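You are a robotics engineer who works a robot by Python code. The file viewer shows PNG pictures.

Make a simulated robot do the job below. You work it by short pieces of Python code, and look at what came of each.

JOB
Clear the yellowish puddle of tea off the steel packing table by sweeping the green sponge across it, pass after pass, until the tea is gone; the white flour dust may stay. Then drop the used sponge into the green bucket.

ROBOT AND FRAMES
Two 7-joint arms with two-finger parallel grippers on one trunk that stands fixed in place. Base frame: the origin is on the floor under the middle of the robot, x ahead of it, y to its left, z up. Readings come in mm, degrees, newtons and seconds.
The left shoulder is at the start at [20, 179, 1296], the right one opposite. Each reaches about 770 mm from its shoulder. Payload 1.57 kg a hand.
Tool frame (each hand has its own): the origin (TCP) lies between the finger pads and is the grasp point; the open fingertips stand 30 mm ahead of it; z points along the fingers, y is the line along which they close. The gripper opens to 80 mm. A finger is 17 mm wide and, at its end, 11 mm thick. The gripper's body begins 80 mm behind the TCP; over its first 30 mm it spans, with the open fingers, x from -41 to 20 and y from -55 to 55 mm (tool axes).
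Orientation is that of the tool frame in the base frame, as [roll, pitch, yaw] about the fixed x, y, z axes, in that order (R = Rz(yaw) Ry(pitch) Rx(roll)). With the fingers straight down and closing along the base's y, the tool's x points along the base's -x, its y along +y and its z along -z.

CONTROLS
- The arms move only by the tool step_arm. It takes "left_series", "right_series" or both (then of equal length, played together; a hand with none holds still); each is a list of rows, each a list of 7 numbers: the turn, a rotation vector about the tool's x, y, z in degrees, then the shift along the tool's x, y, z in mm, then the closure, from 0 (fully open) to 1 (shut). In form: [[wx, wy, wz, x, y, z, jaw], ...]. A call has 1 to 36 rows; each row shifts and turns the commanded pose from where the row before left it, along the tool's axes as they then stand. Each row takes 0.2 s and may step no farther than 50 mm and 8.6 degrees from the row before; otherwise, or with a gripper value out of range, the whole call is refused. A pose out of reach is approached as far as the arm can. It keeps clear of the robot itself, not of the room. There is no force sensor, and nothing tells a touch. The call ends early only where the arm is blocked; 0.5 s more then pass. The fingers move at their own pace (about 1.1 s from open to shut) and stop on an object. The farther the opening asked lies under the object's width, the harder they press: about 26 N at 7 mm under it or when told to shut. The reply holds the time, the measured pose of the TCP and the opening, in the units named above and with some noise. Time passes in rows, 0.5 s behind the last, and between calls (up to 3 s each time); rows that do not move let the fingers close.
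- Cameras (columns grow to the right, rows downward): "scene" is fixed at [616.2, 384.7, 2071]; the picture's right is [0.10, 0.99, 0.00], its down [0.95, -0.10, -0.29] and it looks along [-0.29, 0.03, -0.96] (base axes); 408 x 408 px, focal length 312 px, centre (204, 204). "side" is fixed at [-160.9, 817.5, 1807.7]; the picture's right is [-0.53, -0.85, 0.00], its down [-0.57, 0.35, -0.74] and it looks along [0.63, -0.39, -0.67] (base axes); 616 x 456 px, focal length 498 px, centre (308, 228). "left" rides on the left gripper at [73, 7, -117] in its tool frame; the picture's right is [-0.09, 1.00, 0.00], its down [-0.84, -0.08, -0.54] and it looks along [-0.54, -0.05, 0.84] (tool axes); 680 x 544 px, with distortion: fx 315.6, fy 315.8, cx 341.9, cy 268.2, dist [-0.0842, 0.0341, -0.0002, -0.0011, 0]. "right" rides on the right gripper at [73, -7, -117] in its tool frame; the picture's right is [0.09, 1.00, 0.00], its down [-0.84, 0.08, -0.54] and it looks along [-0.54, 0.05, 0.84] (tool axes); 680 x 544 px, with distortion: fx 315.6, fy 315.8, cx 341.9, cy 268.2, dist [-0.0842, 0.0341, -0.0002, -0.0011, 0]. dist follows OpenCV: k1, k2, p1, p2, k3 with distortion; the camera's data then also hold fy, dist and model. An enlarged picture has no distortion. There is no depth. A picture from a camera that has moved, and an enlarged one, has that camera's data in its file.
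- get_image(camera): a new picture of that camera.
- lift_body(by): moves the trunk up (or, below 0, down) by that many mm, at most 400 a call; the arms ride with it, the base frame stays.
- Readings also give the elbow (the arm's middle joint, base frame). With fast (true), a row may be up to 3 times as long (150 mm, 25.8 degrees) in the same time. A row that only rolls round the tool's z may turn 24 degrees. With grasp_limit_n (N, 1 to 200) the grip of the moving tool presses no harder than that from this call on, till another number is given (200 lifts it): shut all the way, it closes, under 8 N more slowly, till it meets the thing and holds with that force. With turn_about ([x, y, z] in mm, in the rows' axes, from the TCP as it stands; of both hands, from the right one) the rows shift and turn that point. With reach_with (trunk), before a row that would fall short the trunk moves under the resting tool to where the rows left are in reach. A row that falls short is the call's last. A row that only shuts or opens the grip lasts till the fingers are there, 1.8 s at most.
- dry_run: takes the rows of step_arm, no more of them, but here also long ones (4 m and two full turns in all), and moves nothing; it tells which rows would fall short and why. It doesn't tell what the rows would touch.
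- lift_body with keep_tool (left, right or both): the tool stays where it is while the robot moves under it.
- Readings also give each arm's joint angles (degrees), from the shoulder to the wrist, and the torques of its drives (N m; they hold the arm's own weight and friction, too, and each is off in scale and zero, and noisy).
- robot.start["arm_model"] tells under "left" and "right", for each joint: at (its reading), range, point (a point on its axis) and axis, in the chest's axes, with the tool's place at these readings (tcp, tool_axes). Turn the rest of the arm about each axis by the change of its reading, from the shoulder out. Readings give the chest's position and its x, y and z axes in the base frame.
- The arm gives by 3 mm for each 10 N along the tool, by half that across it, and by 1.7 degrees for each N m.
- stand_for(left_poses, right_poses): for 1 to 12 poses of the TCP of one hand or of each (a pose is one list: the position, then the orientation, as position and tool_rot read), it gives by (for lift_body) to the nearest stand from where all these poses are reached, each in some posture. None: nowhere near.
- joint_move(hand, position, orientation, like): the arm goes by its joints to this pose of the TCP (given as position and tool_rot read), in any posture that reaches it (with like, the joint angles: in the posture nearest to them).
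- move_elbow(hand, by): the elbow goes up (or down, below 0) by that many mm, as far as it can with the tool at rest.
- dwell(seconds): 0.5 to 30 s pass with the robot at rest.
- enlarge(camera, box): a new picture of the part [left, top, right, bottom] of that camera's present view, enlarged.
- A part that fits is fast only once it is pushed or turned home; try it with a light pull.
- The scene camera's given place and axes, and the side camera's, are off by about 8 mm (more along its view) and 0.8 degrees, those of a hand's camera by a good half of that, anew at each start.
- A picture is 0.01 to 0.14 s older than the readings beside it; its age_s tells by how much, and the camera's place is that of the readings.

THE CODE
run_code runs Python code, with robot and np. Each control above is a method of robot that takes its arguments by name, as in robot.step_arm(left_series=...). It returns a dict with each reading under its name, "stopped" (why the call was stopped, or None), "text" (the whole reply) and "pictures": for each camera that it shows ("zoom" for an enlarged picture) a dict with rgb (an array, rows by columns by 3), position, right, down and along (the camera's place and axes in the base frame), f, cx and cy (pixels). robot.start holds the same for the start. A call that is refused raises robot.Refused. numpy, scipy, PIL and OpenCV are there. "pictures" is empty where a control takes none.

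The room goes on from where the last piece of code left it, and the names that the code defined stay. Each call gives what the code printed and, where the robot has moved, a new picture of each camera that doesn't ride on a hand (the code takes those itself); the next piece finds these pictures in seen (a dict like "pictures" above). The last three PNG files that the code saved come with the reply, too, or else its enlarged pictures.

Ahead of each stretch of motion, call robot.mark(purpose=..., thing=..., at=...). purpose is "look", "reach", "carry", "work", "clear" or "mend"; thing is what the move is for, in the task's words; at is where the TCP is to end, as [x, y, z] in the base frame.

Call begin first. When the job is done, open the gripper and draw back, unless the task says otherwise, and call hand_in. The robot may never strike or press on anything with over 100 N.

Request:
begin()

```text
The code runs in /workdir/runs/start0.
t: 0.0
left_position: [153.5, 231.7, 1457.1]
left_tool_rot: [179.9, 0.0, 179.9]
left_grip_width: 80.0
left_joint angles: [22.8, 143.6, 26.0, 101.8, -20.8, 115.2, -149.0]
left_joint torques: [1.08, 4.18, 1.62, -3.46, 0.05, 0.08, 0.02]
left_elbow: [-50.5, 342.9, 1529.0]
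right_position: [338.8, 21.4, 1372.7]
right_tool_rot: [180.0, 0.1, 180.0]
right_grip_width: 80.0
right_joint angles: [122.0, 10.5, -74.7, 77.1, -61.1, 115.2, -102.5]
right_joint torques: [10.41, 2.62, 4.21, -1.7, 0.04, 0.05, -0.01]
right_elbow: [262.4, -204.0, 1457.3]
trunk travel left (down, up): [-349.0, 221.0]
chest position: [0.7, 0.7, 1296.0]
chest axes: [[1.0, 0.0, 0.0], [0.0, 1.0, 0.0], [0.0, 0.0, 1.0]]
at 0 s; pictures: scene, side
```

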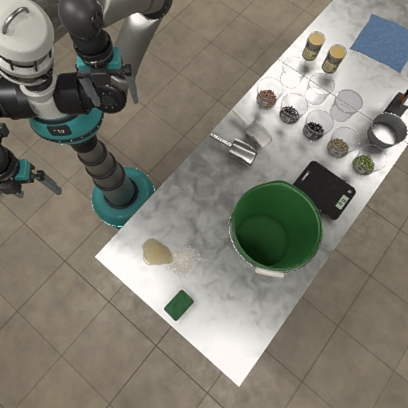

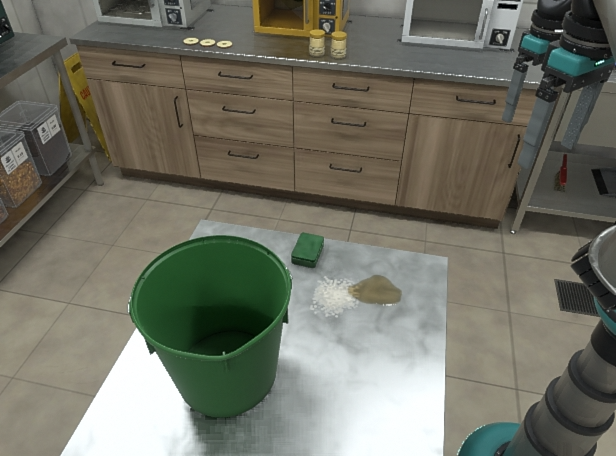

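```python
import numpy as np, json
from PIL import Image
print(robot.start.keys())
for k,v in robot.start.items():
    if k not in('pictures','text'): print(k, v)
for k,p in robot.start['pictures'].items():
    print(k,{a:b for a,b in p.items() if a!='rgb'})
z1=robot.enlarge(camera='scene',box=[125,225,225,325])
z2=robot.enlarge(camera='side',box=[280,215,420,335])
for z in (z1,z2):
    p=z['pictures']['zoom']; print({a:b for a,b in p.items() if a!='rgb'}, p['rgb'].shape)
```

```text
dict_keys(['stopped', 'text', 't', 'left_position', 'left_tool_rot', 'left_grip_width', 'left_joint angles', 'left_joint torques', 'left_elbow', 'right_position', 'right_tool_rot', 'right_grip_width', 'right_joint angles', 'right_joint torques', 'right_elbow', 'trunk travel left (down, up)', 'chest position', 'chest axes', 'pictures', 'arm_model'])
stopped None
t 0.0
left_position [153.5, 231.7, 1457.1]
left_tool_rot [179.9, 0.0, 179.9]
left_grip_width 80.0
left_joint angles [22.8, 143.6, 26.0, 101.8, -20.8, 115.2, -149.0]
left_joint torques [1.08, 4.18, 1.62, -3.46, 0.05, 0.08, 0.02]
left_elbow [-50.5, 342.9, 1529.0]
right_position [338.8, 21.4, 1372.7]
right_tool_rot [180.0, 0.1, 180.0]
right_grip_width 80.0
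right_joint angles [122.0, 10.5, -74.7, 77.1, -61.1, 115.2, -102.5]
right_joint torques [10.41, 2.62, 4.21, -1.7, 0.04, 0.05, -0.01]
right_elbow [262.4, -204.0, 1457.3]
trunk travel left (down, up) [-349.0, 221.0]
chest position [0.7, 0.7, 1296.0]
chest axes [[1.0, 0.0, 0.0], [0.0, 1.0, 0.0], [0.0, 0.0, 1.0]]
arm_model {'left': {'at': [22.83, 143.57, 26.02, 101.76, -20.81, 115.16, -148.96], 'range': [[-66.0, 170.0], [-23.0, 147.0], [-147.0, 147.0], [2.0, 144.0], [-164.0, 164.0], [-115.0, 115.0], [-172.0, 172.0]], 'point': [[20.0, 113.2, 0.0], [20.0, 179.2, 0.0], [-7.3, 231.1, 64.8], [-50.3, 342.1, 232.6], [11.9, 316.4, 293.2], [153.7, 231.2, 370.9], [153.7, 231.1, 315.9]], 'axis': [[0.0, -1.0, 0.0], [0.9217, 0.0, 0.3879], [0.3121, -0.5938, -0.7416], [0.6113, 0.7231, -0.3216], [-0.7756, 0.4666, -0.4252], [0.5155, 0.8569, -0.0001], [0.0, 0.0001, 1.0]], 'slides': [False, False, False, False, False, False, False], 'tcp': [153.7, 231.1, 160.9], 'tool_axes': [[-1.0, -0.0001, 0.0], [-0.0001, 1.0, -0.0001], [0.0, -0.0001, -1.0]]}, 'right': {'at': [122.0, 10.46, -74.71, 77.06, -61.14, 115.16, -102.46], 'range': [[-66.0, 170.0], [-23.0, 147.0], [-147.0, 147.0], [2.0, 144.0], [-164.0, 164.0], [-115.0, 115.0], [-172.0, 172.0]], 'point': [[20.0, -113.2, 0.0], [20.0, -179.2, 0.0], [92.9, -195.1, 45.5], [263.1, -205.2, 160.7], [302.9, -140.3, 209.6], [338.6, 21.3, 287.4], [338.6, 21.3, 232.4]], 'axis': [[0.0, -1.0, 0.0], [0.5299, 0.0, -0.8481], [0.834, -0.1816, 0.5211], [-0.5517, -0.2594, 0.7927], [0.1954, 0.8838, 0.4252], [-0.9764, 0.2159, 0.0], [0.0, 0.0, -1.0]], 'slides': [False, False, False, False, False, False, False], 'tcp': [338.6, 21.3, 77.4], 'tool_axes': [[-1.0, 0.0001, 0.0], [0.0001, 1.0, 0.0], [0.0, 0.0, -1.0]]}}
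scene {'position': array([ 616.2,  384.7, 2071. ]), 'right': array([0.1015, 0.9948, 0.    ]), 'down': array([ 0.9528, -0.0972, -0.2876]), 'along': array([-0.2861,  0.0292, -0.9578]), 'f': 312.4, 'cx': 204.0, 'cy': 204.0, 'age_s': 0.071}
right {'position': array([ 265.4,   14.1, 1489.8]), 'right': array([-9.240e-02,  9.958e-01,  4.000e-04]), 'down': array([0.8367, 0.0774, 0.5421]), 'along': array([ 0.5398,  0.0505, -0.8403]), 'f': 315.6, 'cx': 341.9, 'cy': 268.2, 'fy': 315.8, 'dist': array([-0.0842,  0.0341, -0.0002, -0.0011,  0.    ]), 'model': 'radial', 'age_s': 0.037}
left {'position': array([  80.5,  238.1, 1575.3]), 'right': array([0.0921, 0.9958, 0.    ]), 'down': array([ 0.8373, -0.0774,  0.5412]), 'along': array([ 0.5389, -0.0499, -0.8409]), 'f': 315.6, 'cx': 341.9, 'cy': 268.2, 'fy': 315.8, 'dist': array([-0.0842,  0.0341, -0.0002, -0.0011,  0.    ]), 'model': 'radial', 'age_s': 0.047}
side {'position': array([-160.9,  817.5, 1807.7]), 'right': array([-0.5264, -0.8502,  0.    ]), 'down': array([-0.5676,  0.3514, -0.7445]), 'along': array([ 0.633 , -0.3919, -0.6676]), 'f': 498.5, 'cx': 308.0, 'cy': 228.0, 'age_s': 0.091}
{'position': array([ 616.2,  384.7, 2071. ]), 'right': array([0.1015, 0.9948, 0.    ]), 'down': array([ 0.9528, -0.0972, -0.2876]), 'along': array([-0.2861,  0.0292, -0.9578]), 'f': 1274.6, 'cx': 322.3, 'cy': -85.7, 'age_s': 0.071} (408, 408, 3)
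{'position': array([-160.9,  817.5, 1807.7]), 'right': array([-0.5264, -0.8502,  0.    ]), 'down': array([-0.5676,  0.3514, -0.7445]), 'along': array([ 0.633 , -0.3919, -0.6676]), 'f': 1894.2, 'cx': 148.4, 'cy': 49.4, 'age_s': 0.091} (456, 616, 3)
at 0 s; pictures: 002_zoom.png, 003_zoom.png
```

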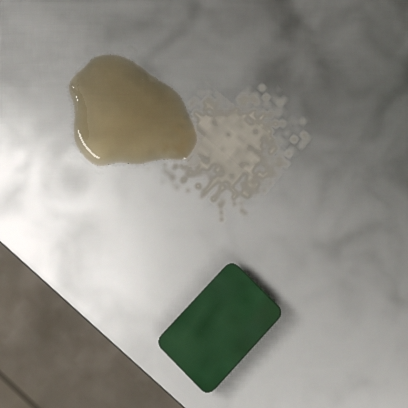

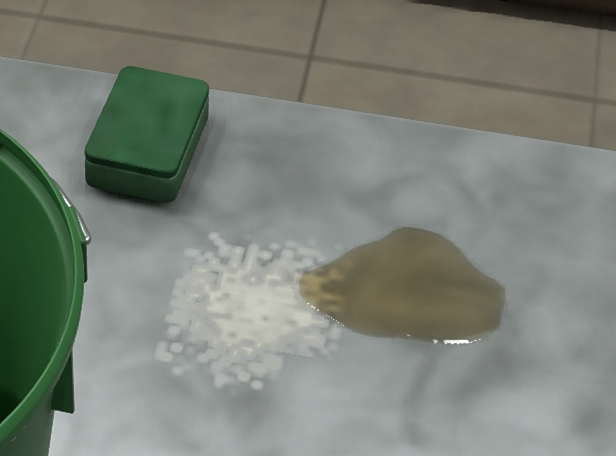

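```python
P0=robot.start['pictures']
Image.fromarray(P0['right']['rgb']).save('r0.png')
Image.fromarray(P0['left']['rgb']).save('l0.png')
Z1=z1['pictures']['zoom'];Z2=z2['pictures']['zoom']
Image.fromarray(P0['scene']['rgb']).resize((1224,1224),Image.LANCZOS).save('s0.png')
```

```text
at 0 s; pictures: r0.png, l0.png, s0.png
```

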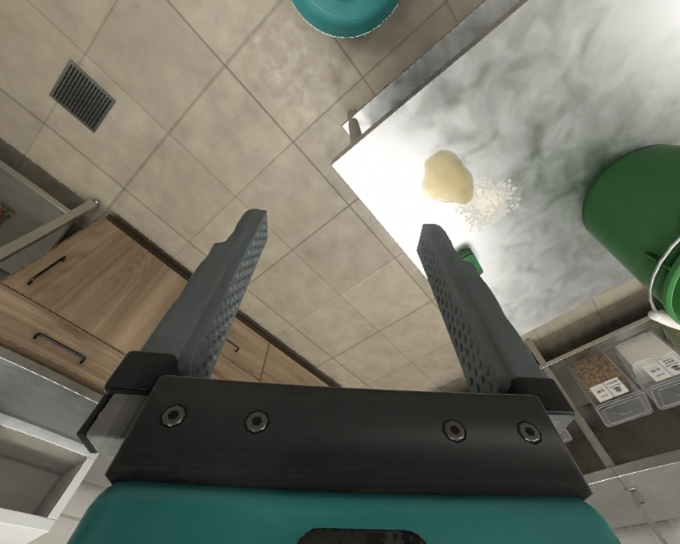

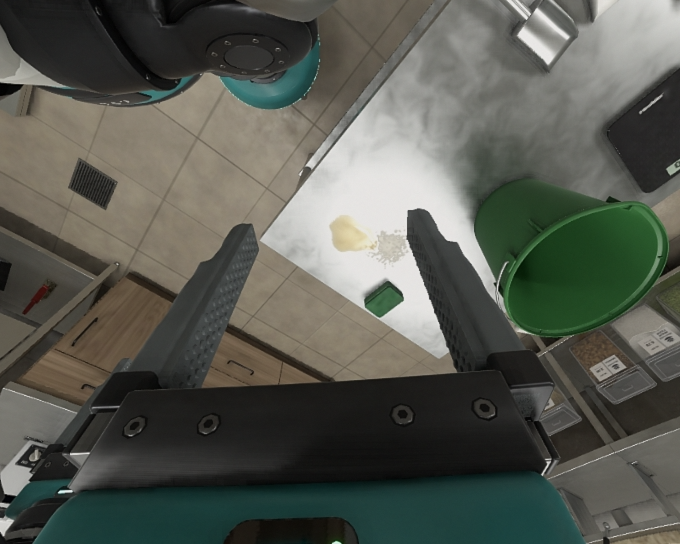

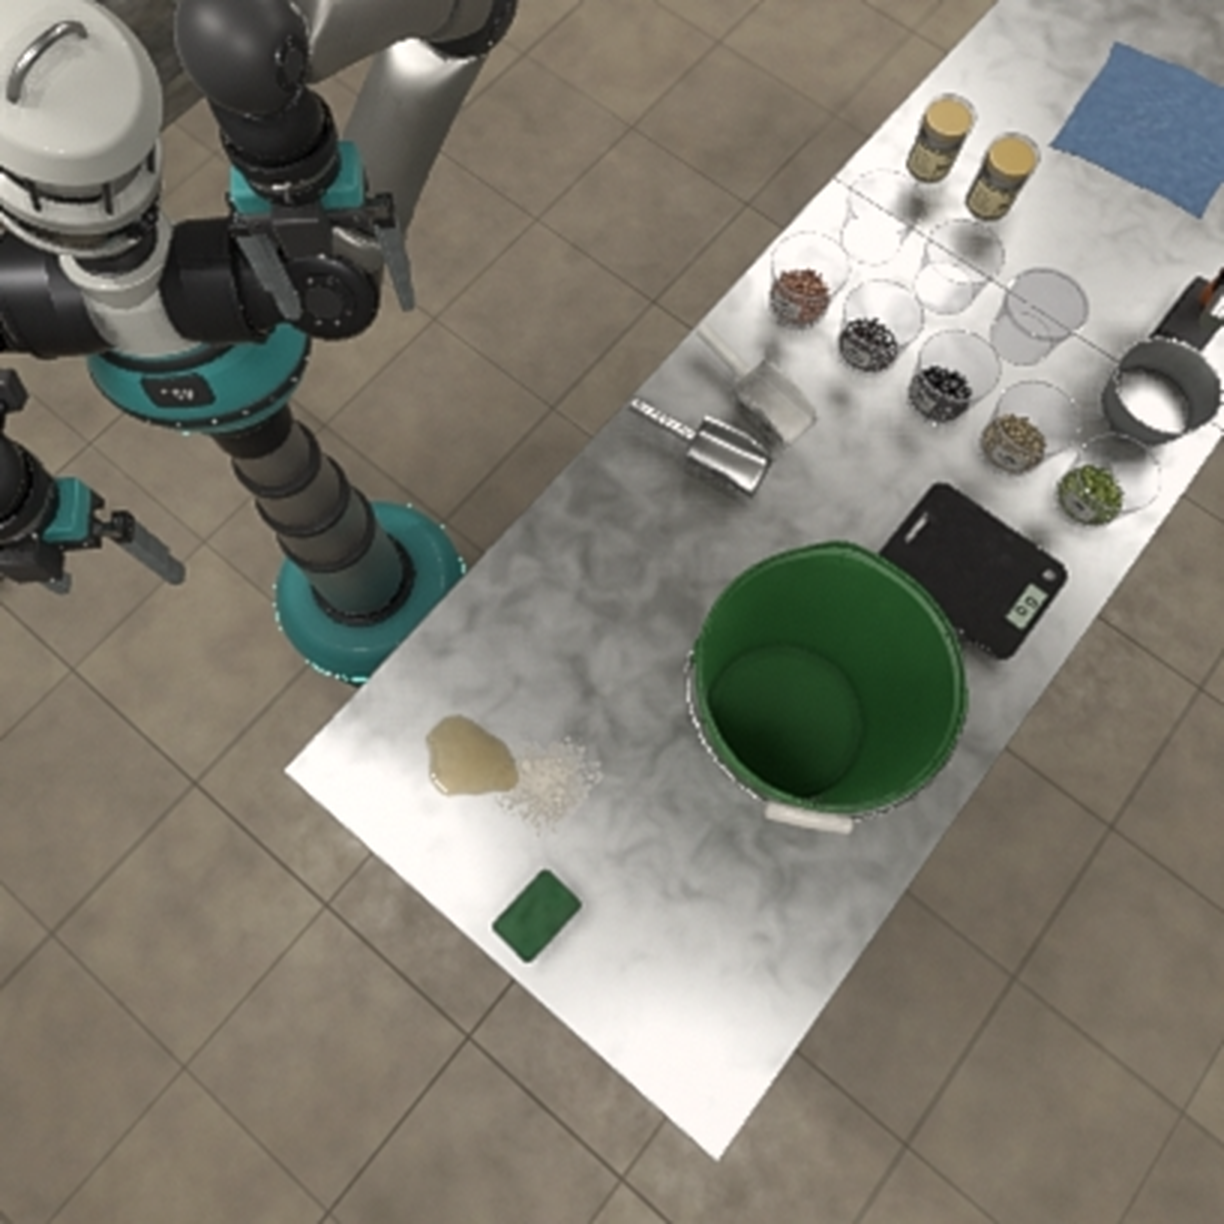

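```python
import cv2
from scipy.spatial.transform import Rotation as Rot
def ray(p,u,v):
    if 'dist' in p and p.get('dist') is not None and np.any(np.array(p['dist'])!=0):
        K=np.array([[p['f'],0,p['cx']],[0,p.get('fy',p['f']),p['cy']],[0,0,1]])
        x,y=cv2.undistortPoints(np.array([[[u,v]]],float),K,np.array(p['dist'],float))[0,0]
    else:
        x=(u-p['cx'])/p['f'];y=(v-p['cy'])/p.get('fy',p['f'])
    d=np.array(p['along'])+x*np.array(p['right'])+y*np.array(p['down'])
    return np.array(p['position'],float),d/np.linalg.norm(d)
def onz(p,u,v,z):
    o,d=ray(p,u,v); return o+d*(z-o[2])/d[2]
def tri(obs):
    A=np.zeros((3,3));b=np.zeros(3);rs=[]
    for p,u,v in obs:
        o,d=ray(p,u,v);M=np.eye(3)-np.outer(d,d);A+=M;b+=M@o;rs.append((o,M))
    X=np.linalg.solve(A,b)
    return X.round(1),[round(float(np.linalg.norm(M@(X-o))),1) for o,M in rs]
def proj(p,X):
    q=np.array(X,float)-np.array(p['position'])
    c=np.array([q@p['right'],q@p['down'],q@p['along']])
    x,y=c[0]/c[2],c[1]/c[2]
    if 'dist' in p and p.get('dist') is not None:
        k1,k2,p1,p2,k3=p['dist'];r2=x*x+y*y;s=1+k1*r2+k2*r2*r2
        x,y=x*s+2*p1*x*y+p2*(r2+2*x*x),y*s+p1*(r2+2*y*y)+2*p2*x*y
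    return np.array([p['cx']+p['f']*x,p['cy']+p.get('fy',p['f'])*y])
z3=robot.enlarge(camera='left',box=[300,190,480,334]);Z3=z3['pictures']['zoom']
z4=robot.enlarge(camera='right',box=[380,140,560,284]);Z4=z4['pictures']['zoom']
for p in (Z3,Z4): print({a:b for a,b in p.items() if a!='rgb'}, p['rgb'].shape)
S=P0['scene'];D=P0['side'];L=P0['left'];R=P0['right']
print('corner near',tri([(S,286/3,770/3),(D,448,257.5),(L,259,239),(R,332,163)]))
print('corner near',tri([(S,286/3,770/3),(D,448,257.5)]))
print('corner near',tri([(L,259,239),(R,332,163)]))
print('corner far',tri([(S,719/3,1160/3),(D,203,220)]))
```

```text
{'position': array([  80.5,  238.1, 1575.3]), 'right': array([0.0921, 0.9958, 0.    ]), 'down': array([ 0.8373, -0.0774,  0.5412]), 'along': array([ 0.5389, -0.0499, -0.8409]), 'f': 1171.2, 'cx': 156.2, 'cy': 296.2, 'age_s': 0.047} (545, 680, 3)
{'position': array([ 265.4,   14.1, 1489.8]), 'right': array([-9.240e-02,  9.958e-01,  4.000e-04]), 'down': array([0.8367, 0.0774, 0.5421]), 'along': array([ 0.5398,  0.0505, -0.8403]), 'f': 1128.3, 'cx': -136.5, 'cy': 482.5, 'age_s': 0.037} (545, 680, 3)
corner near (array([427.1,   2.4, 872.8]), [13.8, 13.7, 5.7, 8.4])
corner near (array([431.5,  -2. , 867.9]), [13.1, 13.1])
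corner near (array([413.3,   8.5, 901.6]), [3.0, 3.0])
corner far (array([927.5, 489. , 853.4]), [12.5, 12.5])
at 0 s; pictures: 004_zoom.png, 005_zoom.png
```

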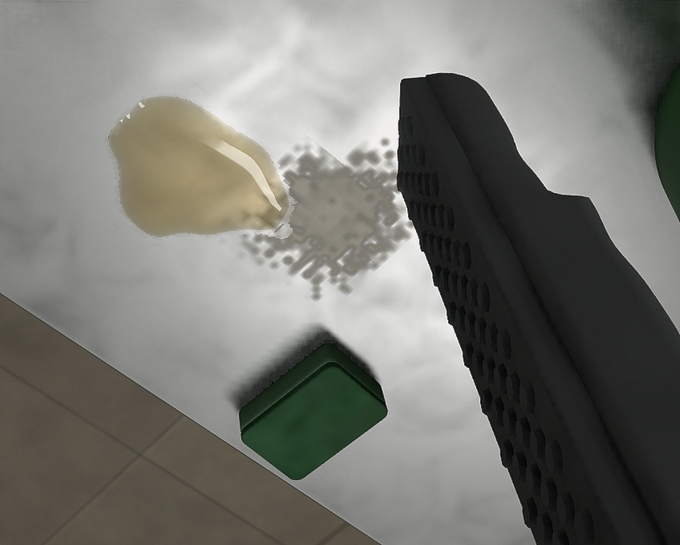

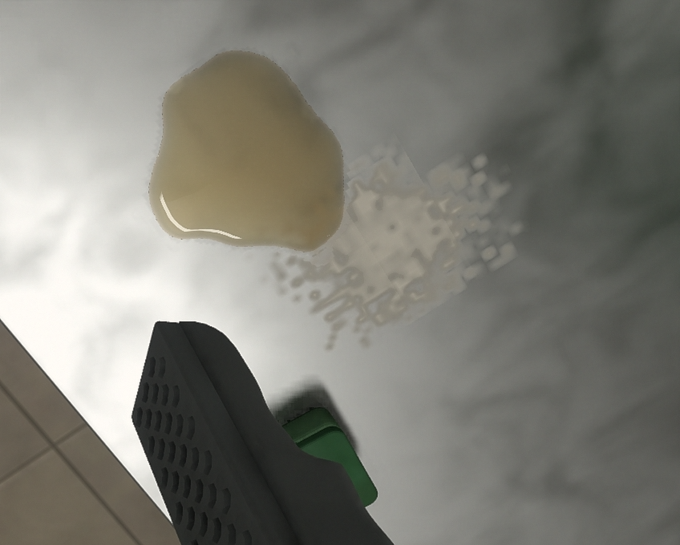

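```python
for z in (850,870,890):
    print(z,'sponge top',[onz(Z1,u,v,z+30).round() for u,v in [(233,260),(284,313),(208,395),(156,342)]],'puddle',onz(Z1,130,112,z).round())
    print('   L',[onz(Z3,u,v,z+30).round() for u,v in [(331,358),(391,411),(296,483),(237,431)]],'puddle',onz(Z3,190,170,z).round())
    print('   D',[onz(Z2,u,v,z+30).round() for u,v in [(174,172),(82,155),(124,64),(212,81)]],'puddle',onz(Z2,410,290,z).round())
Image.fromarray(P0['side']['rgb']).resize((1232,912),Image.LANCZOS).save('d0.png')
Image.fromarray(P0['left']['rgb']).resize((1360,1088),Image.LANCZOS).save('l0.png')
Image.fromarray(P0['right']['rgb']).resize((1360,1088),Image.LANCZOS).save('r0.png')
```

```text
850 sponge top [array([576., 308., 880.]), array([626., 349., 880.]), array([688., 277., 880.]), array([639., 234., 880.])] puddle [429. 219. 850.]
   L [array([591., 319., 880.]), array([645., 364., 880.]), array([710., 290., 880.]), array([653., 247., 880.])] puddle [445. 228. 850.]
   D [array([603., 324., 880.]), array([650., 369., 880.]), array([715., 296., 880.]), array([666., 252., 880.])] puddle [453. 234. 850.]
870 sponge top [array([577., 309., 900.]), array([626., 350., 900.]), array([687., 279., 900.]), array([639., 237., 900.])] puddle [432. 222. 870.]
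   L [array([577., 317., 900.]), array([629., 360., 900.]), array([692., 289., 900.]), array([637., 247., 900.])] puddle [435. 228. 870.]
   D [array([586., 335., 900.]), array([632., 379., 900.]), array([696., 308., 900.]), array([648., 264., 900.])] puddle [440. 246. 870.]
890 sponge top [array([578., 310., 920.]), array([626., 351., 920.]), array([685., 280., 920.]), array([638., 239., 920.])] puddle [435. 225. 890.]
   L [array([562., 314., 920.]), array([612., 356., 920.]), array([674., 287., 920.]), array([621., 246., 920.])] puddle [424. 228. 890.]
   D [array([570., 345., 920.]), array([615., 389., 920.]), array([677., 319., 920.]), array([630., 276., 920.])] puddle [427. 258. 890.]
at 0 s; pictures: d0.png, l0.png, r0.png
```

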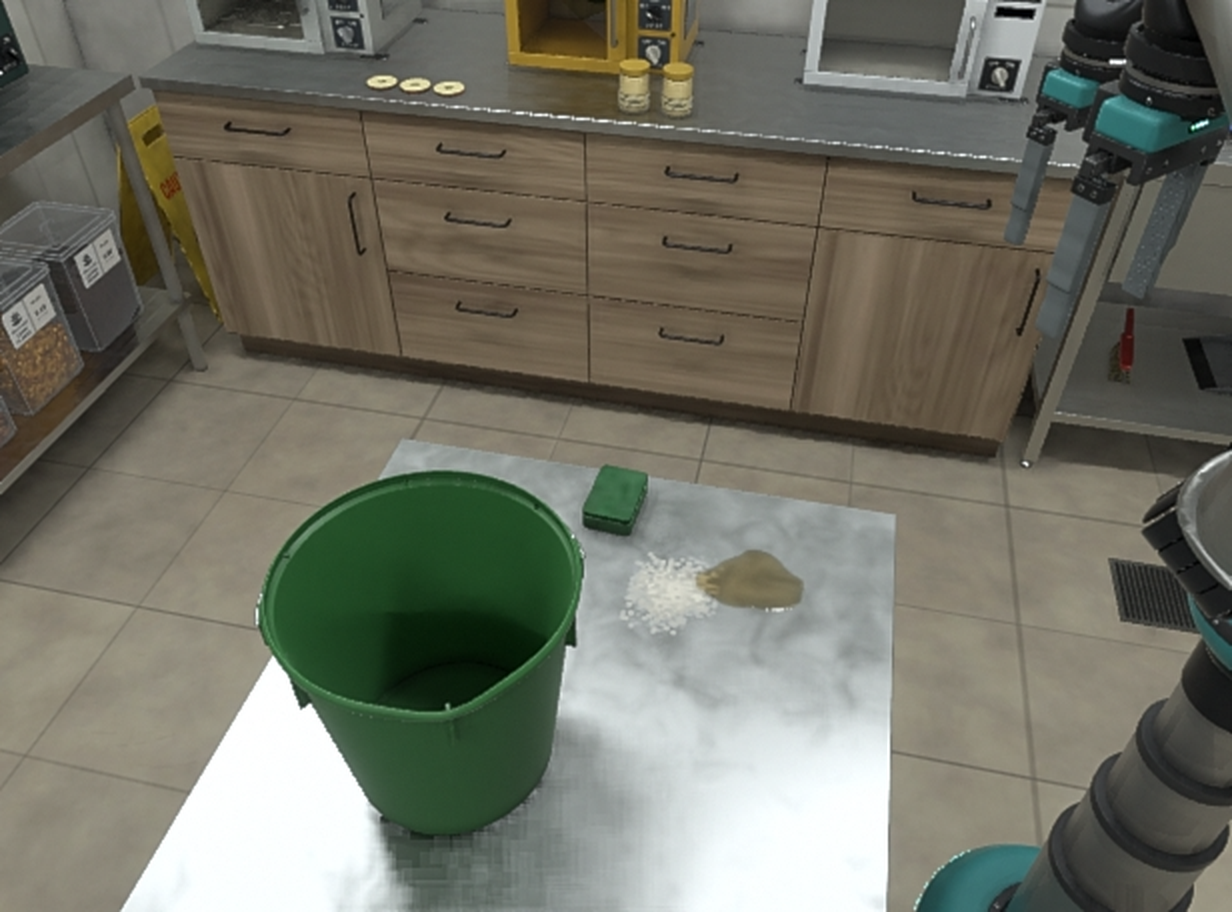

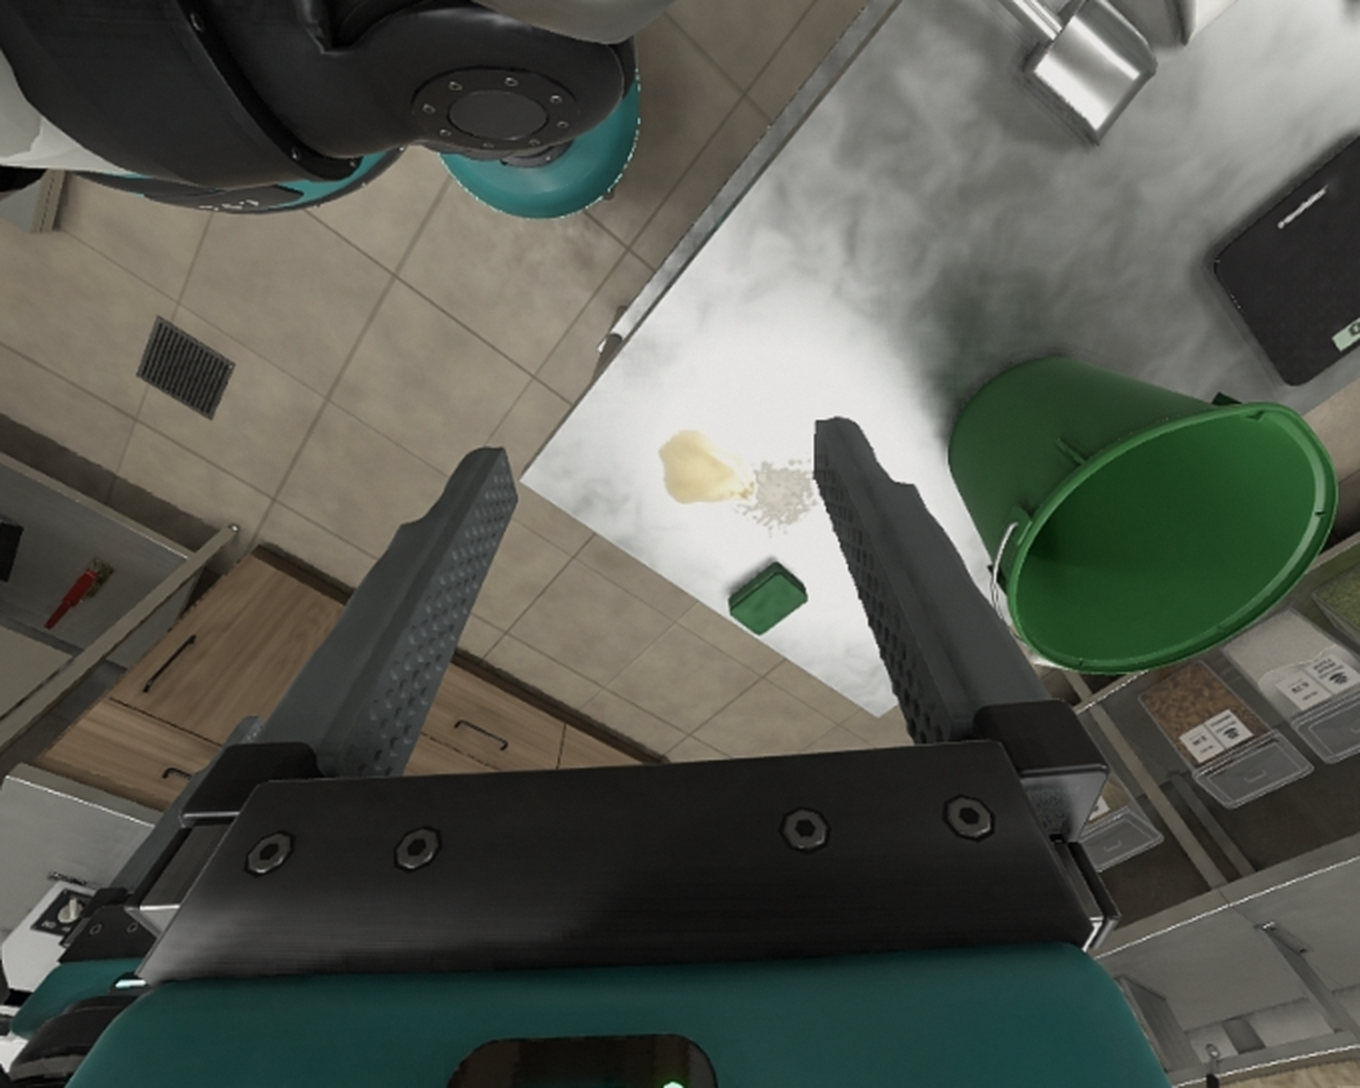

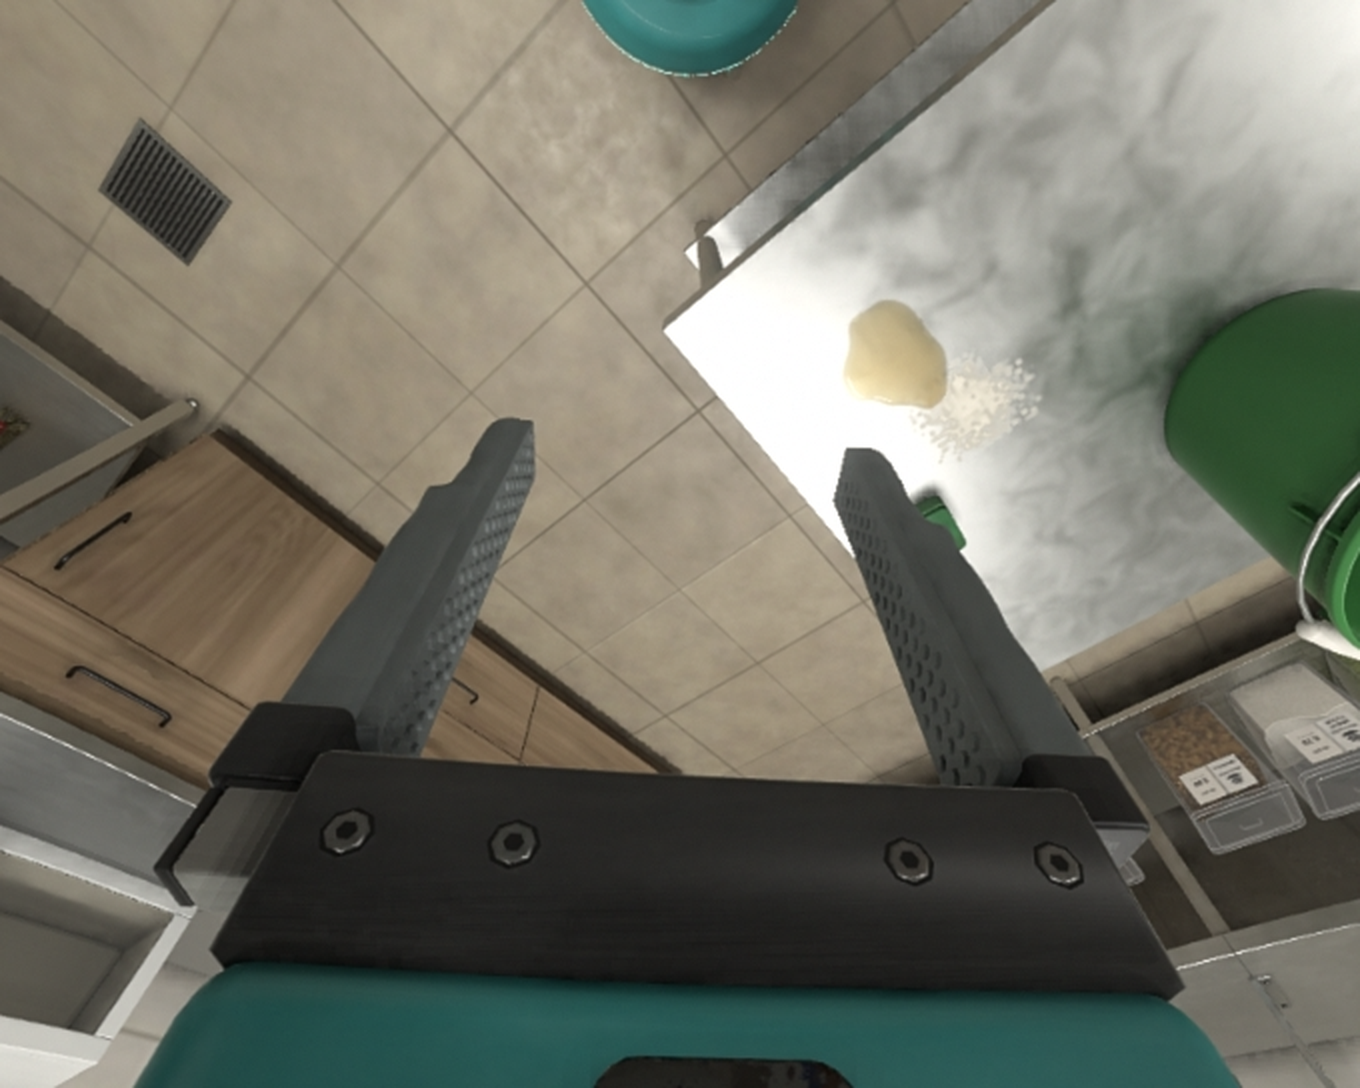

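```python
for nm,p,s,pts in [('L',L,2,[(158,316),(235,366),(213,420),(136,374),(397,274),(327,399),(275,498),(533,375),(630,248),(596,533),(507,633)]),
  ('R',R,2,[(141,118),(232,202),(189,266),(99,190),(450,130),(337,265),(246,378),(587,283),(727,154),(701,410),(585,498),(471,392),(791,516),(680,590),(760,662)]),
  ('D',D,2,[(1108,559),(1119,620),(1019,624),(1034,773),(425,417),(296,398),(227,491),(136,606),(25,757)]),
  ('S',S,3,[(194,782),(329,905),(469,1036),(184,1073),(74,673),(44,947),(1015,974),(1113,827)])]:
    print(nm,[tuple(onz(p,u/s,v/s,0)[:2].round().astype(int)) for u,v in pts])
```

```text
L [(np.int64(312), np.int64(-1112)), (np.int64(456), np.int64(-973)), (np.int64(593), np.int64(-1107)), (np.int64(447), np.int64(-1253)), (np.int64(284), np.int64(-469)), (np.int64(569), np.int64(-761)), (np.int64(846), np.int64(-1039)), (np.int64(564), np.int64(-196)), (np.int64(286), np.int64(94)), (np.int64(1054), np.int64(-113)), (np.int64(1416), np.int64(-475))]
R [(np.int64(315), np.int64(-1090)), (np.int64(455), np.int64(-950)), (np.int64(596), np.int64(-1087)), (np.int64(455), np.int64(-1230)), (np.int64(286), np.int64(-461)), (np.int64(569), np.int64(-742)), (np.int64(855), np.int64(-1026)), (np.int64(565), np.int64(-176)), (np.int64(281), np.int64(106)), (np.int64(845), np.int64(112)), (np.int64(1124), np.int64(-174)), (np.int64(848), np.int64(-460)), (np.int64(1129), np.int64(392)), (np.int64(1412), np.int64(110)), (np.int64(1682), np.int64(394))]
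D [(np.int64(603), np.int64(-1065)), (np.int64(466), np.int64(-928)), (np.int64(579), np.int64(-724)), (np.int64(303), np.int64(-455)), (np.int64(1980), np.int64(130)), (np.int64(2257), np.int64(414)), (np.int64(1972), np.int64(693)), (np.int64(1696), np.int64(980)), (np.int64(1406), np.int64(1259))]
S [(np.int64(291), np.int64(-501)), (np.int64(579), np.int64(-211)), (np.int64(863), np.int64(68)), (np.int64(873), np.int64(-506)), (np.int64(17), np.int64(-778)), (np.int64(602), np.int64(-803)), (np.int64(859), np.int64(1197)), (np.int64(589), np.int64(1474))]
at 0 s; pictures: none, as the robot has not moved
```

```python
np.set_printoptions(suppress=True,precision=1,legacy='1.25')
from scipy.optimize import least_squares
def corr(p,c):
    # c: 6 numbers in camera axes (shift mm, rot deg)
    M=np.array([p['right'],p['down'],p['along']],float).T
    U,_,Vt=np.linalg.svd(M);M=U@Vt
    q=dict(p);q['position']=np.array(p['position'])+M@c[:3]
    M2=M@Rot.from_rotvec(np.radians(c[3:])).as_matrix()
    q['right'],q['down'],q['along']=M2.T
    return q
floor=[]
for nm,p,s,pts in [('left',L,2,[(397,274),(327,399),(275,498),(533,375),(630,248)]),
  ('right',R,2,[(450,130),(337,265),(246,378),(587,283),(727,154),(701,410),(585,498),(471,392),(791,516),(680,590),(760,662)]),
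  ('side',D,2,[(1019,624),(1034,773),(425,417),(296,398),(227,491),(136,606),(25,757)]),
  ('scene',S,3,[(194,782),(329,905),(469,1036),(184,1073),(74,673),(44,947),(1015,974),(1113,827)])]:
    for u,v in pts:
        X=onz(p,u/s,v/s,0)[:2]-np.array([286,-465])
        i=round((X[0]+X[1])/2**.5/400);j=round((X[0]-X[1])/2**.5/400)
        floor.append((nm,p,u/s,v/s,i,j))
# named points: name-> (zkey, obs)
PT={
 'g1':('floor',[('left',L,79,158),('right',R,70.5,59)]),
 'g2':('floor',[('left',L,117.5,183),('right',R,116,101),('side',D,559.5,310)]),
 'g3':('floor',[('left',L,106.5,210),('right',R,94.5,133),('side',D,554,279.5)]),
 'g4':('floor',[('left',L,68,187),('right',R,49.5,95)]),
 'tc1':('table',[('scene',S,285/3,770/3),('side',D,448,257.5),('left',L,260,241.5),('right',R,332,165.5)]),
 'tc2':('table',[('scene',S,719/3,1161/3),('side',D,201,219.5),('left',L,439,358.5)]),
 'speck':('table',[('scene',Z1,221,217),('left',Z3,316,295),('right',Z4,330,346)]),
 's1':('sponge',[('scene',Z1,233,260),('left',Z3,331,358),('side',Z2,174,170)]),
 's2':('sponge',[('scene',Z1,284,313),('left',Z3,391,411),('side',Z2,82,155)]),
 's3':('sponge',[('scene',Z1,208,395),('left',Z3,296,483),('side',Z2,124,64)]),
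 's4':('sponge',[('scene',Z1,156,342),('left',Z3,237,431),('side',Z2,212,81)]),
}
cams=['scene','side','left','right']
def BA(PT,floor,verbose=True):
    names=list(PT)
    def unpack(x):
        C={c:x[6*i:6*i+6] for i,c in enumerate(cams)}
        g=x[24:28];zt={'floor':0,'table':x[28],'sponge':x[29]}
        X={n:np.array([x[30+3*i],x[31+3*i],zt.get(PT[n][0],x[32+3*i])]) for i,n in enumerate(names)}
        return C,g,zt,X
    x0=np.zeros(30+3*len(names));x0[24:28]=[286,-465,45,400];x0[28]=870;x0[29]=900
    for i,n in enumerate(names):
        zk,ob=PT[n]
        x0[30+3*i:33+3*i]=onz(ob[0][1],ob[0][2],ob[0][3],{'floor':0,'table':870,'sponge':900}[zk]) if zk!='free' else tri([o[1:] for o in ob])[0]
    def res(x,show=False):
        C,g,zt,X=unpack(x);r=[]
        for c in cams:
            k=1 if c in('scene','side') else .55
            r+=list(C[c][:3]/(np.array([4,4,7])*k))+list(C[c][3:]/(.5*k))
        a=np.radians(g[2]);e1=np.array([np.cos(a),np.sin(a),0]);e2=np.array([np.sin(a),-np.cos(a),0])
        for c,p,u,v,i,j in floor:
            e=proj(corr(p,C[c]),np.array([g[0],g[1],0])+g[3]*(i*e1+j*e2))-[u,v];r+=list(e/.7)
            if show and np.abs(e).max()>1.2: print('floor',c,u,v,e)
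        for i,n in enumerate(names):
            if PT[n][0]!='free': r.append((x[32+3*i]-X[n][2])*.01)
            for c,p,u,v in PT[n][1]:
                e=proj(corr(p,C[c]),X[n])-[u,v];s=.7 if p['f']<600 else 1.8
                r+=list(e/s)
                if show and np.abs(e).max()>1.7*s: print(n,c,e)
        return np.array(r)
    s=least_squares(res,x0,loss='soft_l1');res(s.x,verbose)
    cov=np.linalg.pinv(s.jac.T@s.jac)
    C,g,zt,X=unpack(s.x)
    if verbose:
        print('cost',s.cost,'grid',g,zt,'sd',np.sqrt(cov[28,28]),np.sqrt(cov[29,29]))
        for c in cams: print(c,C[c].round(2).tolist())
        for n in names: print(n,X[n])
    return C,zt,X
C,zt,X=BA(PT,floor)
```

```text
floor left 198.5 137.0 [-1.3  0.2]
floor side 517.0 386.5 [0.  2.7]
floor side 113.5 245.5 [-1.2 -0.2]
floor scene 61.333333333333336 357.6666666666667 [ 0.5 -1.2]
floor scene 24.666666666666668 224.33333333333334 [-1.3 -0.9]
floor scene 14.666666666666666 315.6666666666667 [ 2.4 -3.9]
floor scene 371.0 275.6666666666667 [-0.2 -1.3]
s1 left [1.2 3.5]
s1 side [0.6 3.2]
s4 left [0.3 4.2]
cost 44.74935224315811 grid [ 292.3 -460.8   45.2  400.1] {'floor': 0, 'table': 879.9523612389528, 'sponge': 908.9148709536194} sd 3.665561554816121 3.7302297433128815
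scene [-1.07, 12.0, -1.5, 0.66, 0.88, -0.44]
side [5.43, 0.4, 1.93, 0.24, 0.25, 0.17]
left [2.16, 0.12, -3.44, -0.18, 0.52, -0.02]
right [-0.24, -0.61, 0.26, -0.34, -0.07, 0.08]
g1 [  321.5 -1090.4     0. ]
g2 [ 462.7 -950.5    0. ]
g3 [  601.7 -1087.3     0. ]
g4 [  460.3 -1230.9     0. ]
tc1 [429.    9.6 880. ]
tc2 [914.6 496.2 880. ]
speck [539.2 319.1 880. ]
s1 [577.9 327.  908.9]
s2 [626.3 369.5 908.9]
s3 [687.9 298.8 908.9]
s4 [638.9 256.7 908.9]
at 0 s; pictures: none, as the robot has not moved
```

```python
ZT=880
def ortho(p,z,x0=330,x1=730,y0=100,y1=450,s=2.0):
    # picture: right = +y, down = +x
    ys=np.arange(y0,y1,1/s);xs=np.arange(x0,x1,1/s)
    XX,YY=np.meshgrid(xs,ys,indexing='ij')
    q=np.stack([XX,YY,np.full_like(XX,z)],-1)-np.array(p['position'])
    a=q@p['right'];b=q@p['down'];c=q@p['along'];x=a/c;y=b/c
    if p.get('dist') is not None:
        k1,k2,p1,p2,k3=p['dist'];r2=x*x+y*y;sc=1+k1*r2+k2*r2*r2
        x,y=x*sc+2*p1*x*y+p2*(r2+2*x*x),y*sc+p1*(r2+2*y*y)+2*p2*x*y
    u=p['cx']+p['f']*x-.5;v=p['cy']+p.get('fy',p['f'])*y-.5
    im=cv2.remap(np.ascontiguousarray(p['rgb']),u.astype('f4'),v.astype('f4'),cv2.INTER_LINEAR)
    for x in range(int(np.ceil(x0/50)*50),x1,50):
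        cv2.line(im,(0,int((x-x0)*s)),(im.shape[1],int((x-x0)*s)),(0,90,255),1);cv2.putText(im,str(x),(2,int((x-x0)*s)-2),0,.4,(255,0,0))
    for y in range(int(np.ceil(y0/50)*50),y1,50):
        cv2.line(im,(int((y-y0)*s),0),(int((y-y0)*s),im.shape[0]),(0,90,255),1);cv2.putText(im,str(y),(int((y-y0)*s)+2,12),0,.4,(255,0,0))
    return im
Image.fromarray(np.hstack([ortho(corr(Z1,C['scene']),ZT),ortho(corr(Z4,C['right']),ZT)])).save('o1.png')
Sc=corr(S,C['scene']);Dc=corr(D,C['side']);Lc=corr(L,C['left'])
rimS=np.array([(693,690),(715,612),(770,560),(840,541),(915,575),(955,635),(967,700),(940,775),(870,812),(800,808),(730,770)])/3
rimD=np.array([(260,610),(285,545),(350,492),(440,471),(520,487),(570,530),(583,575),(555,650),(450,720),(350,712),(285,670)])/2
def circ(P):
    A=np.c_[2*P[:,:2],np.ones(len(P))];s=np.linalg.lstsq(A,(P[:,:2]**2).sum(1),rcond=None)[0]
    r=np.sqrt(s[2]+s[0]**2+s[1]**2);return s[:2].round(),round(r),np.std(np.linalg.norm(P[:,:2]-s[:2],axis=1)).round(1)
for z in (1100,1130,1150,1170,1200):
    print(z,circ(np.array([onz(Sc,u,v,z) for u,v in rimS])),circ(np.array([onz(Dc,u,v,z) for u,v in rimD])))
print('table edge',[onz(Sc,u/3,v/3,ZT).round() for u,v in [(285,770),(620,415),(830,185),(719,1161),(1080,630)]])
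print(robot.stand_for.__doc__)
for yaw in (180-49,180+131-360+0):
    pass
```

```text
1100 (array([419., 655.]), 147, 4.0) (array([456., 635.]), 150, 2.7)
1130 (array([426., 647.]), 143, 3.8) (array([430., 642.]), 144, 2.6)
1150 (array([430., 641.]), 140, 3.8) (array([412., 647.]), 139, 2.5)
1170 (array([434., 636.]), 137, 3.7) (array([395., 652.]), 135, 2.4)
1200 (array([441., 627.]), 132, 3.6) (array([368., 660.]), 129, 2.3)
table edge [array([428.,  10., 880.]), array([-32., 480., 880.]), array([-402.,  846.,  880.]), array([915., 495., 880.]), array([ 343., 1058.,  880.])]
None
at 0 s; pictures: o1.png
```

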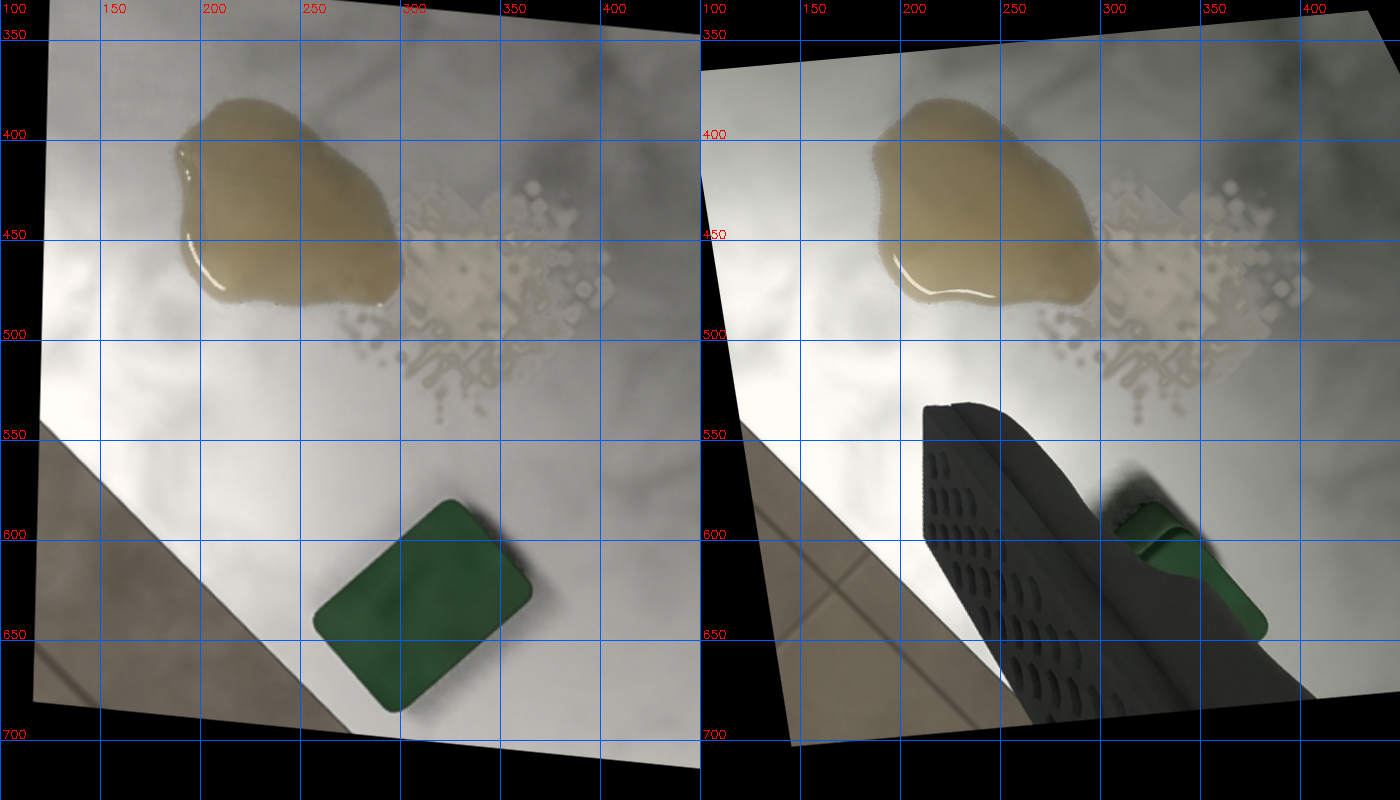

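```python
AM=robot.start['arm_model']['left']
def fk(q,chest=(0.7,0.7,1296)):
    T=np.eye(4);pts=[]
    for i in range(7):
        a=np.array(AM['axis'][i]);a=a/np.linalg.norm(a);p=np.array(AM['point'][i])
        pts.append(T[:3,:3]@p+T[:3,3]+chest)
        Rm=Rot.from_rotvec(a*np.radians(q[i]-AM['at'][i])).as_matrix()
        M=np.eye(4);M[:3,:3]=Rm;M[:3,3]=p-Rm@p;T=T@M
    return T[:3,:3]@np.array(AM['tcp'])+T[:3,3]+chest, T[:3,:3]@np.array(AM['tool_axes']).T, pts
for q4 in (2,10,20,30,40):
    q=list(AM['at']);q[3]=q4;_,_,pts=fk(q);print(q4,np.linalg.norm(pts[5]-pts[1]).round(1))
def toolR(head,tilt,roll=0,flip=False):
    # fingers lean towards heading 'head' by tilt; flip -> camera on upper side
    R0=np.diag([-1.,1,-1])
    if flip: R0=np.diag([1.,-1,-1])
    return (Rot.from_euler('z',head,degrees=True)*Rot.from_euler('x',roll,degrees=True)*Rot.from_euler('y',-tilt,degrees=True)).as_matrix()@R0
def rpy(Rm): return Rot.from_matrix(Rm).as_euler('xyz',degrees=True).round(2).tolist()
G=np.array([633,313,899.])
for head,tilt,roll in [(-49,40,0),(-49,40,5),(-44,40,0),(-44,40,4),(-39,30,0),(-39,35,0),(-39,40,0),(-39,35,4),(-36,35,0),(-36,30,4),(-34,30,0)]:
    for flip in (False,True):
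        Rm=toolR(head,tilt,roll,flip);tcp=G-20*Rm[:,2];w=tcp-210*Rm[:,2]
        r=robot.stand_for(left_poses=[tcp.round(1).tolist()+rpy(Rm)])
        print(head,tilt,roll,flip,'wrist',w.round(),np.linalg.norm(w[:2]-[20.7,179.9]).round(),r['text'])
```

```text
2 560.8
10 562.8
20 561.3
30 555.6
40 545.6
-49 40 0 False wrist [ 536.  425. 1075.] 570.0 by: None
-49 40 0 True wrist [ 536.  425. 1075.] 570.0 by: None
-49 40 5 False wrist [ 524.  415. 1075.] 556.0 by: None
-49 40 5 True wrist [ 524.  415. 1075.] 556.0 by: None
-44 40 0 False wrist [ 527.  416. 1075.] 558.0 by: None
-44 40 0 True wrist [ 527.  416. 1075.] 558.0 by: None
-44 40 4 False wrist [ 518.  407. 1075.] 547.0 by: None
-44 40 4 True wrist [ 518.  407. 1075.] 547.0 by: None
-39 30 0 False wrist [ 544.  385. 1098.] 562.0 by: None
-39 30 0 True wrist [ 544.  385. 1098.] 562.0 by: None
-39 35 0 False wrist [ 530.  396. 1087.] 554.0 by: None
-39 35 0 True wrist [ 530.  396. 1087.] 554.0 by: None
-39 40 0 False wrist [ 518.  406. 1075.] 546.0 by: None
-39 40 0 True wrist [ 518.  406. 1075.] 546.0 by: None
-39 35 4 False wrist [ 522.  386. 1087.] 542.0 by: None
-39 35 4 True wrist [ 522.  386. 1087.] 542.0 by: None
-36 35 0 False wrist [ 526.  391. 1087.] 548.0 by: None
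-36 35 0 True wrist [ 526.  391. 1087.] 548.0 by: None
-36 30 4 False wrist [ 532.  369. 1098.] 545.0 by: None
-36 30 4 True wrist [ 532.  369. 1098.] 545.0 by: None
-34 30 0 False wrist [ 538.  377. 1098.] 553.0 by: None
-34 30 0 True wrist [ 538.  377. 1098.] 553.0 by: None
at 0 s; pictures: scene, side
```

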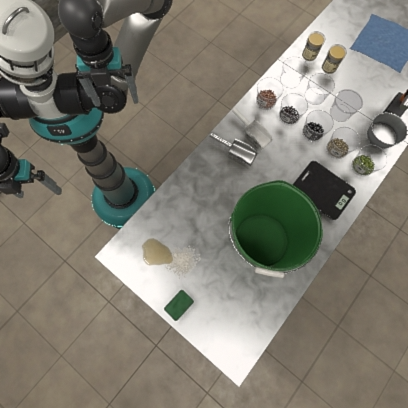

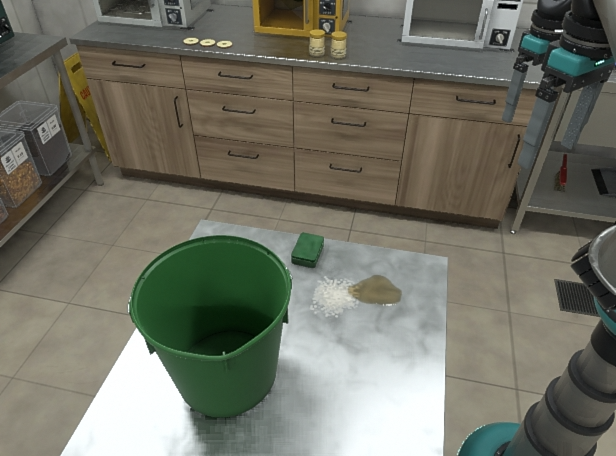

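```python
def sf(*poses):
    return robot.stand_for(left_poses=[list(map(float,np.round(p,1)))+rpy(Rm) for p,Rm in poses])
r=sf(([435,240,915],toolR(0,0)));print({k:v for k,v in r.items() if k!='pictures'})
for x in (450,500,525,550,575,600):
    print(x,sf(([x,240,915],toolR(0,0)))['text'],sf(([x,240,915],toolR(-39,35)))['text'],sf(([x,240,915],toolR(-39,35,0,True)))['text'])
for tilt in (20,25,30,35,40,45,60):
    Rm=toolR(12,tilt);tcp=G-20*Rm[:,2];w=tcp-210*Rm[:,2]
    print(tilt,np.linalg.norm(w[:2]-[20.7,179.9]).round(),sf((tcp,Rm))['text'])
```

```text
{'stopped': None, 'text': 'by: 0.0', 'by': 0.0}
450 by: -100.0 by: 0.0 by: 0.0
500 by: -100.0 by: -100.0 by: -100.0
525 by: -100.0 by: -100.0 by: -100.0
550 by: -200.0 by: -200.0 by: -200.0
575 by: None by: -200.0 by: -200.0
600 by: None by: -200.0 by: -200.0
20 548.0 by: None
25 529.0 by: -200.0
30 512.0 by: -200.0
35 495.0 by: -200.0
40 479.0 by: -200.0
45 464.0 by: -200.0
60 427.0 by: -200.0
at 0 s; pictures: scene, side
```

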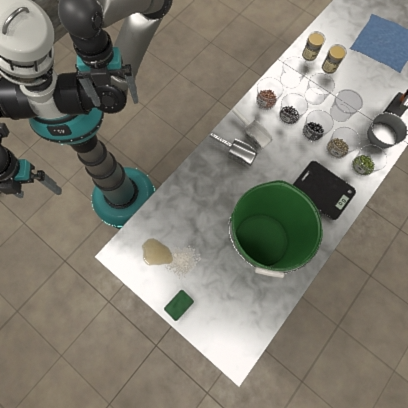

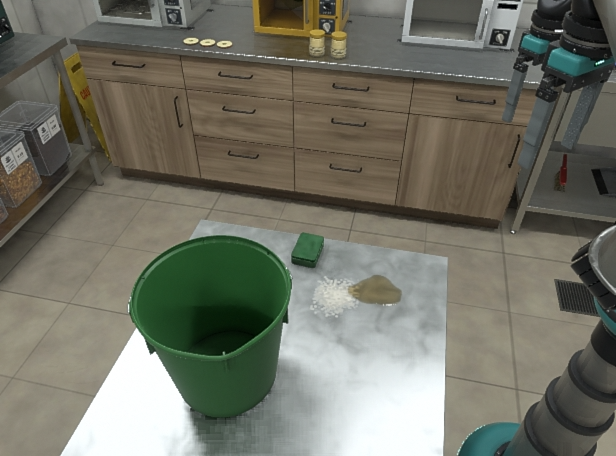

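```python
def Rof(rot): return Rot.from_euler('xyz',rot,degrees=True).as_matrix()
def rows_from(p0,R0,poses):
    rows=[];p=np.array(p0,float);Rm=R0
    for (p1,R1,j) in poses:
        w=Rot.from_matrix(Rm.T@R1).as_rotvec(degrees=True);d=Rm.T@(np.array(p1)-p)
        rows.append([float(x) for x in list(w)+list(d)+[j]]);p=np.array(p1,float);Rm=R1
    return rows
p0=np.array(robot.start['left_position']);R0=Rof(robot.start['left_tool_rot'])
for dist in (530,540,545,550,555,560):
    Rm=toolR(-39,35);w=np.array([20.7,179.9,1296])+dist*np.array([np.cos(np.radians(23)),np.sin(np.radians(23)),0]);tcp=w+210*Rm[:,2]
    r=robot.dry_run(left_series=rows_from(p0,R0,[(tcp,Rm,0)]));print(dist,r['text'],sf((tcp,Rm))['text'])
print({k:v for k,v in r.items() if k!='pictures'})
```

```text
530 left hand would fall short: row 1 (row 1: joint 1, 7 at its end (1 is at the shoulder); short by 196.0 mm and 18.0 degrees; another posture of the arm reaches the last pose; with reach_with the robot looks for a place from which the rows are in reach) by: 0.0
540 left hand would fall short: row 1 (row 1: joint 1, 7 at its end (1 is at the shoulder); short by 204.0 mm and 18.0 degrees; another posture of the arm reaches the last pose; with reach_with the robot looks for a place from which the rows are in reach) by: None
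545 left hand would fall short: row 1 (row 1: joint 1, 7 at its end (1 is at the shoulder); short by 209.0 mm and 19.0 degrees; another posture of the arm reaches the last pose; with reach_with the robot looks for a place from which the rows are in reach) by: None
550 left hand would fall short: row 1 (row 1: joint 1, 7 at its end (1 is at the shoulder); short by 214.0 mm and 19.0 degrees; another posture of the arm reaches the last pose; with reach_with the robot looks for a place from which the rows are in reach) by: None
555 left hand would fall short: row 1 (row 1: joint 1, 7 at its end (1 is at the shoulder); short by 218.0 mm and 19.0 degrees; another posture of the arm reaches the last pose; with reach_with the robot looks for a place from which the rows are in reach) by: None
560 left hand would fall short: row 1 (row 1: joint 1, 7 at its end (1 is at the shoulder); short by 222.0 mm and 19.0 degrees; another posture of the arm reaches the last pose; with reach_with the robot looks for a place from which the rows are in reach) by: None
{'stopped': None, 'text': 'left hand would fall short: row 1 (row 1: joint 1, 7 at its end (1 is at the shoulder); short by 222.0 mm and 19.0 degrees; another posture of the arm reaches the last pose; with reach_with the robot looks for a place from which the rows are in reach)', 'left hand would fall short': 'row 1 (row 1: joint 1, 7 at its end (1 is at the shoulder); short by 222.0 mm and 19.0 degrees; another posture of the arm reaches the last pose; with reach_with the robot looks for a place from which the rows are in reach)'}
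at 0 s; pictures: scene, side
```

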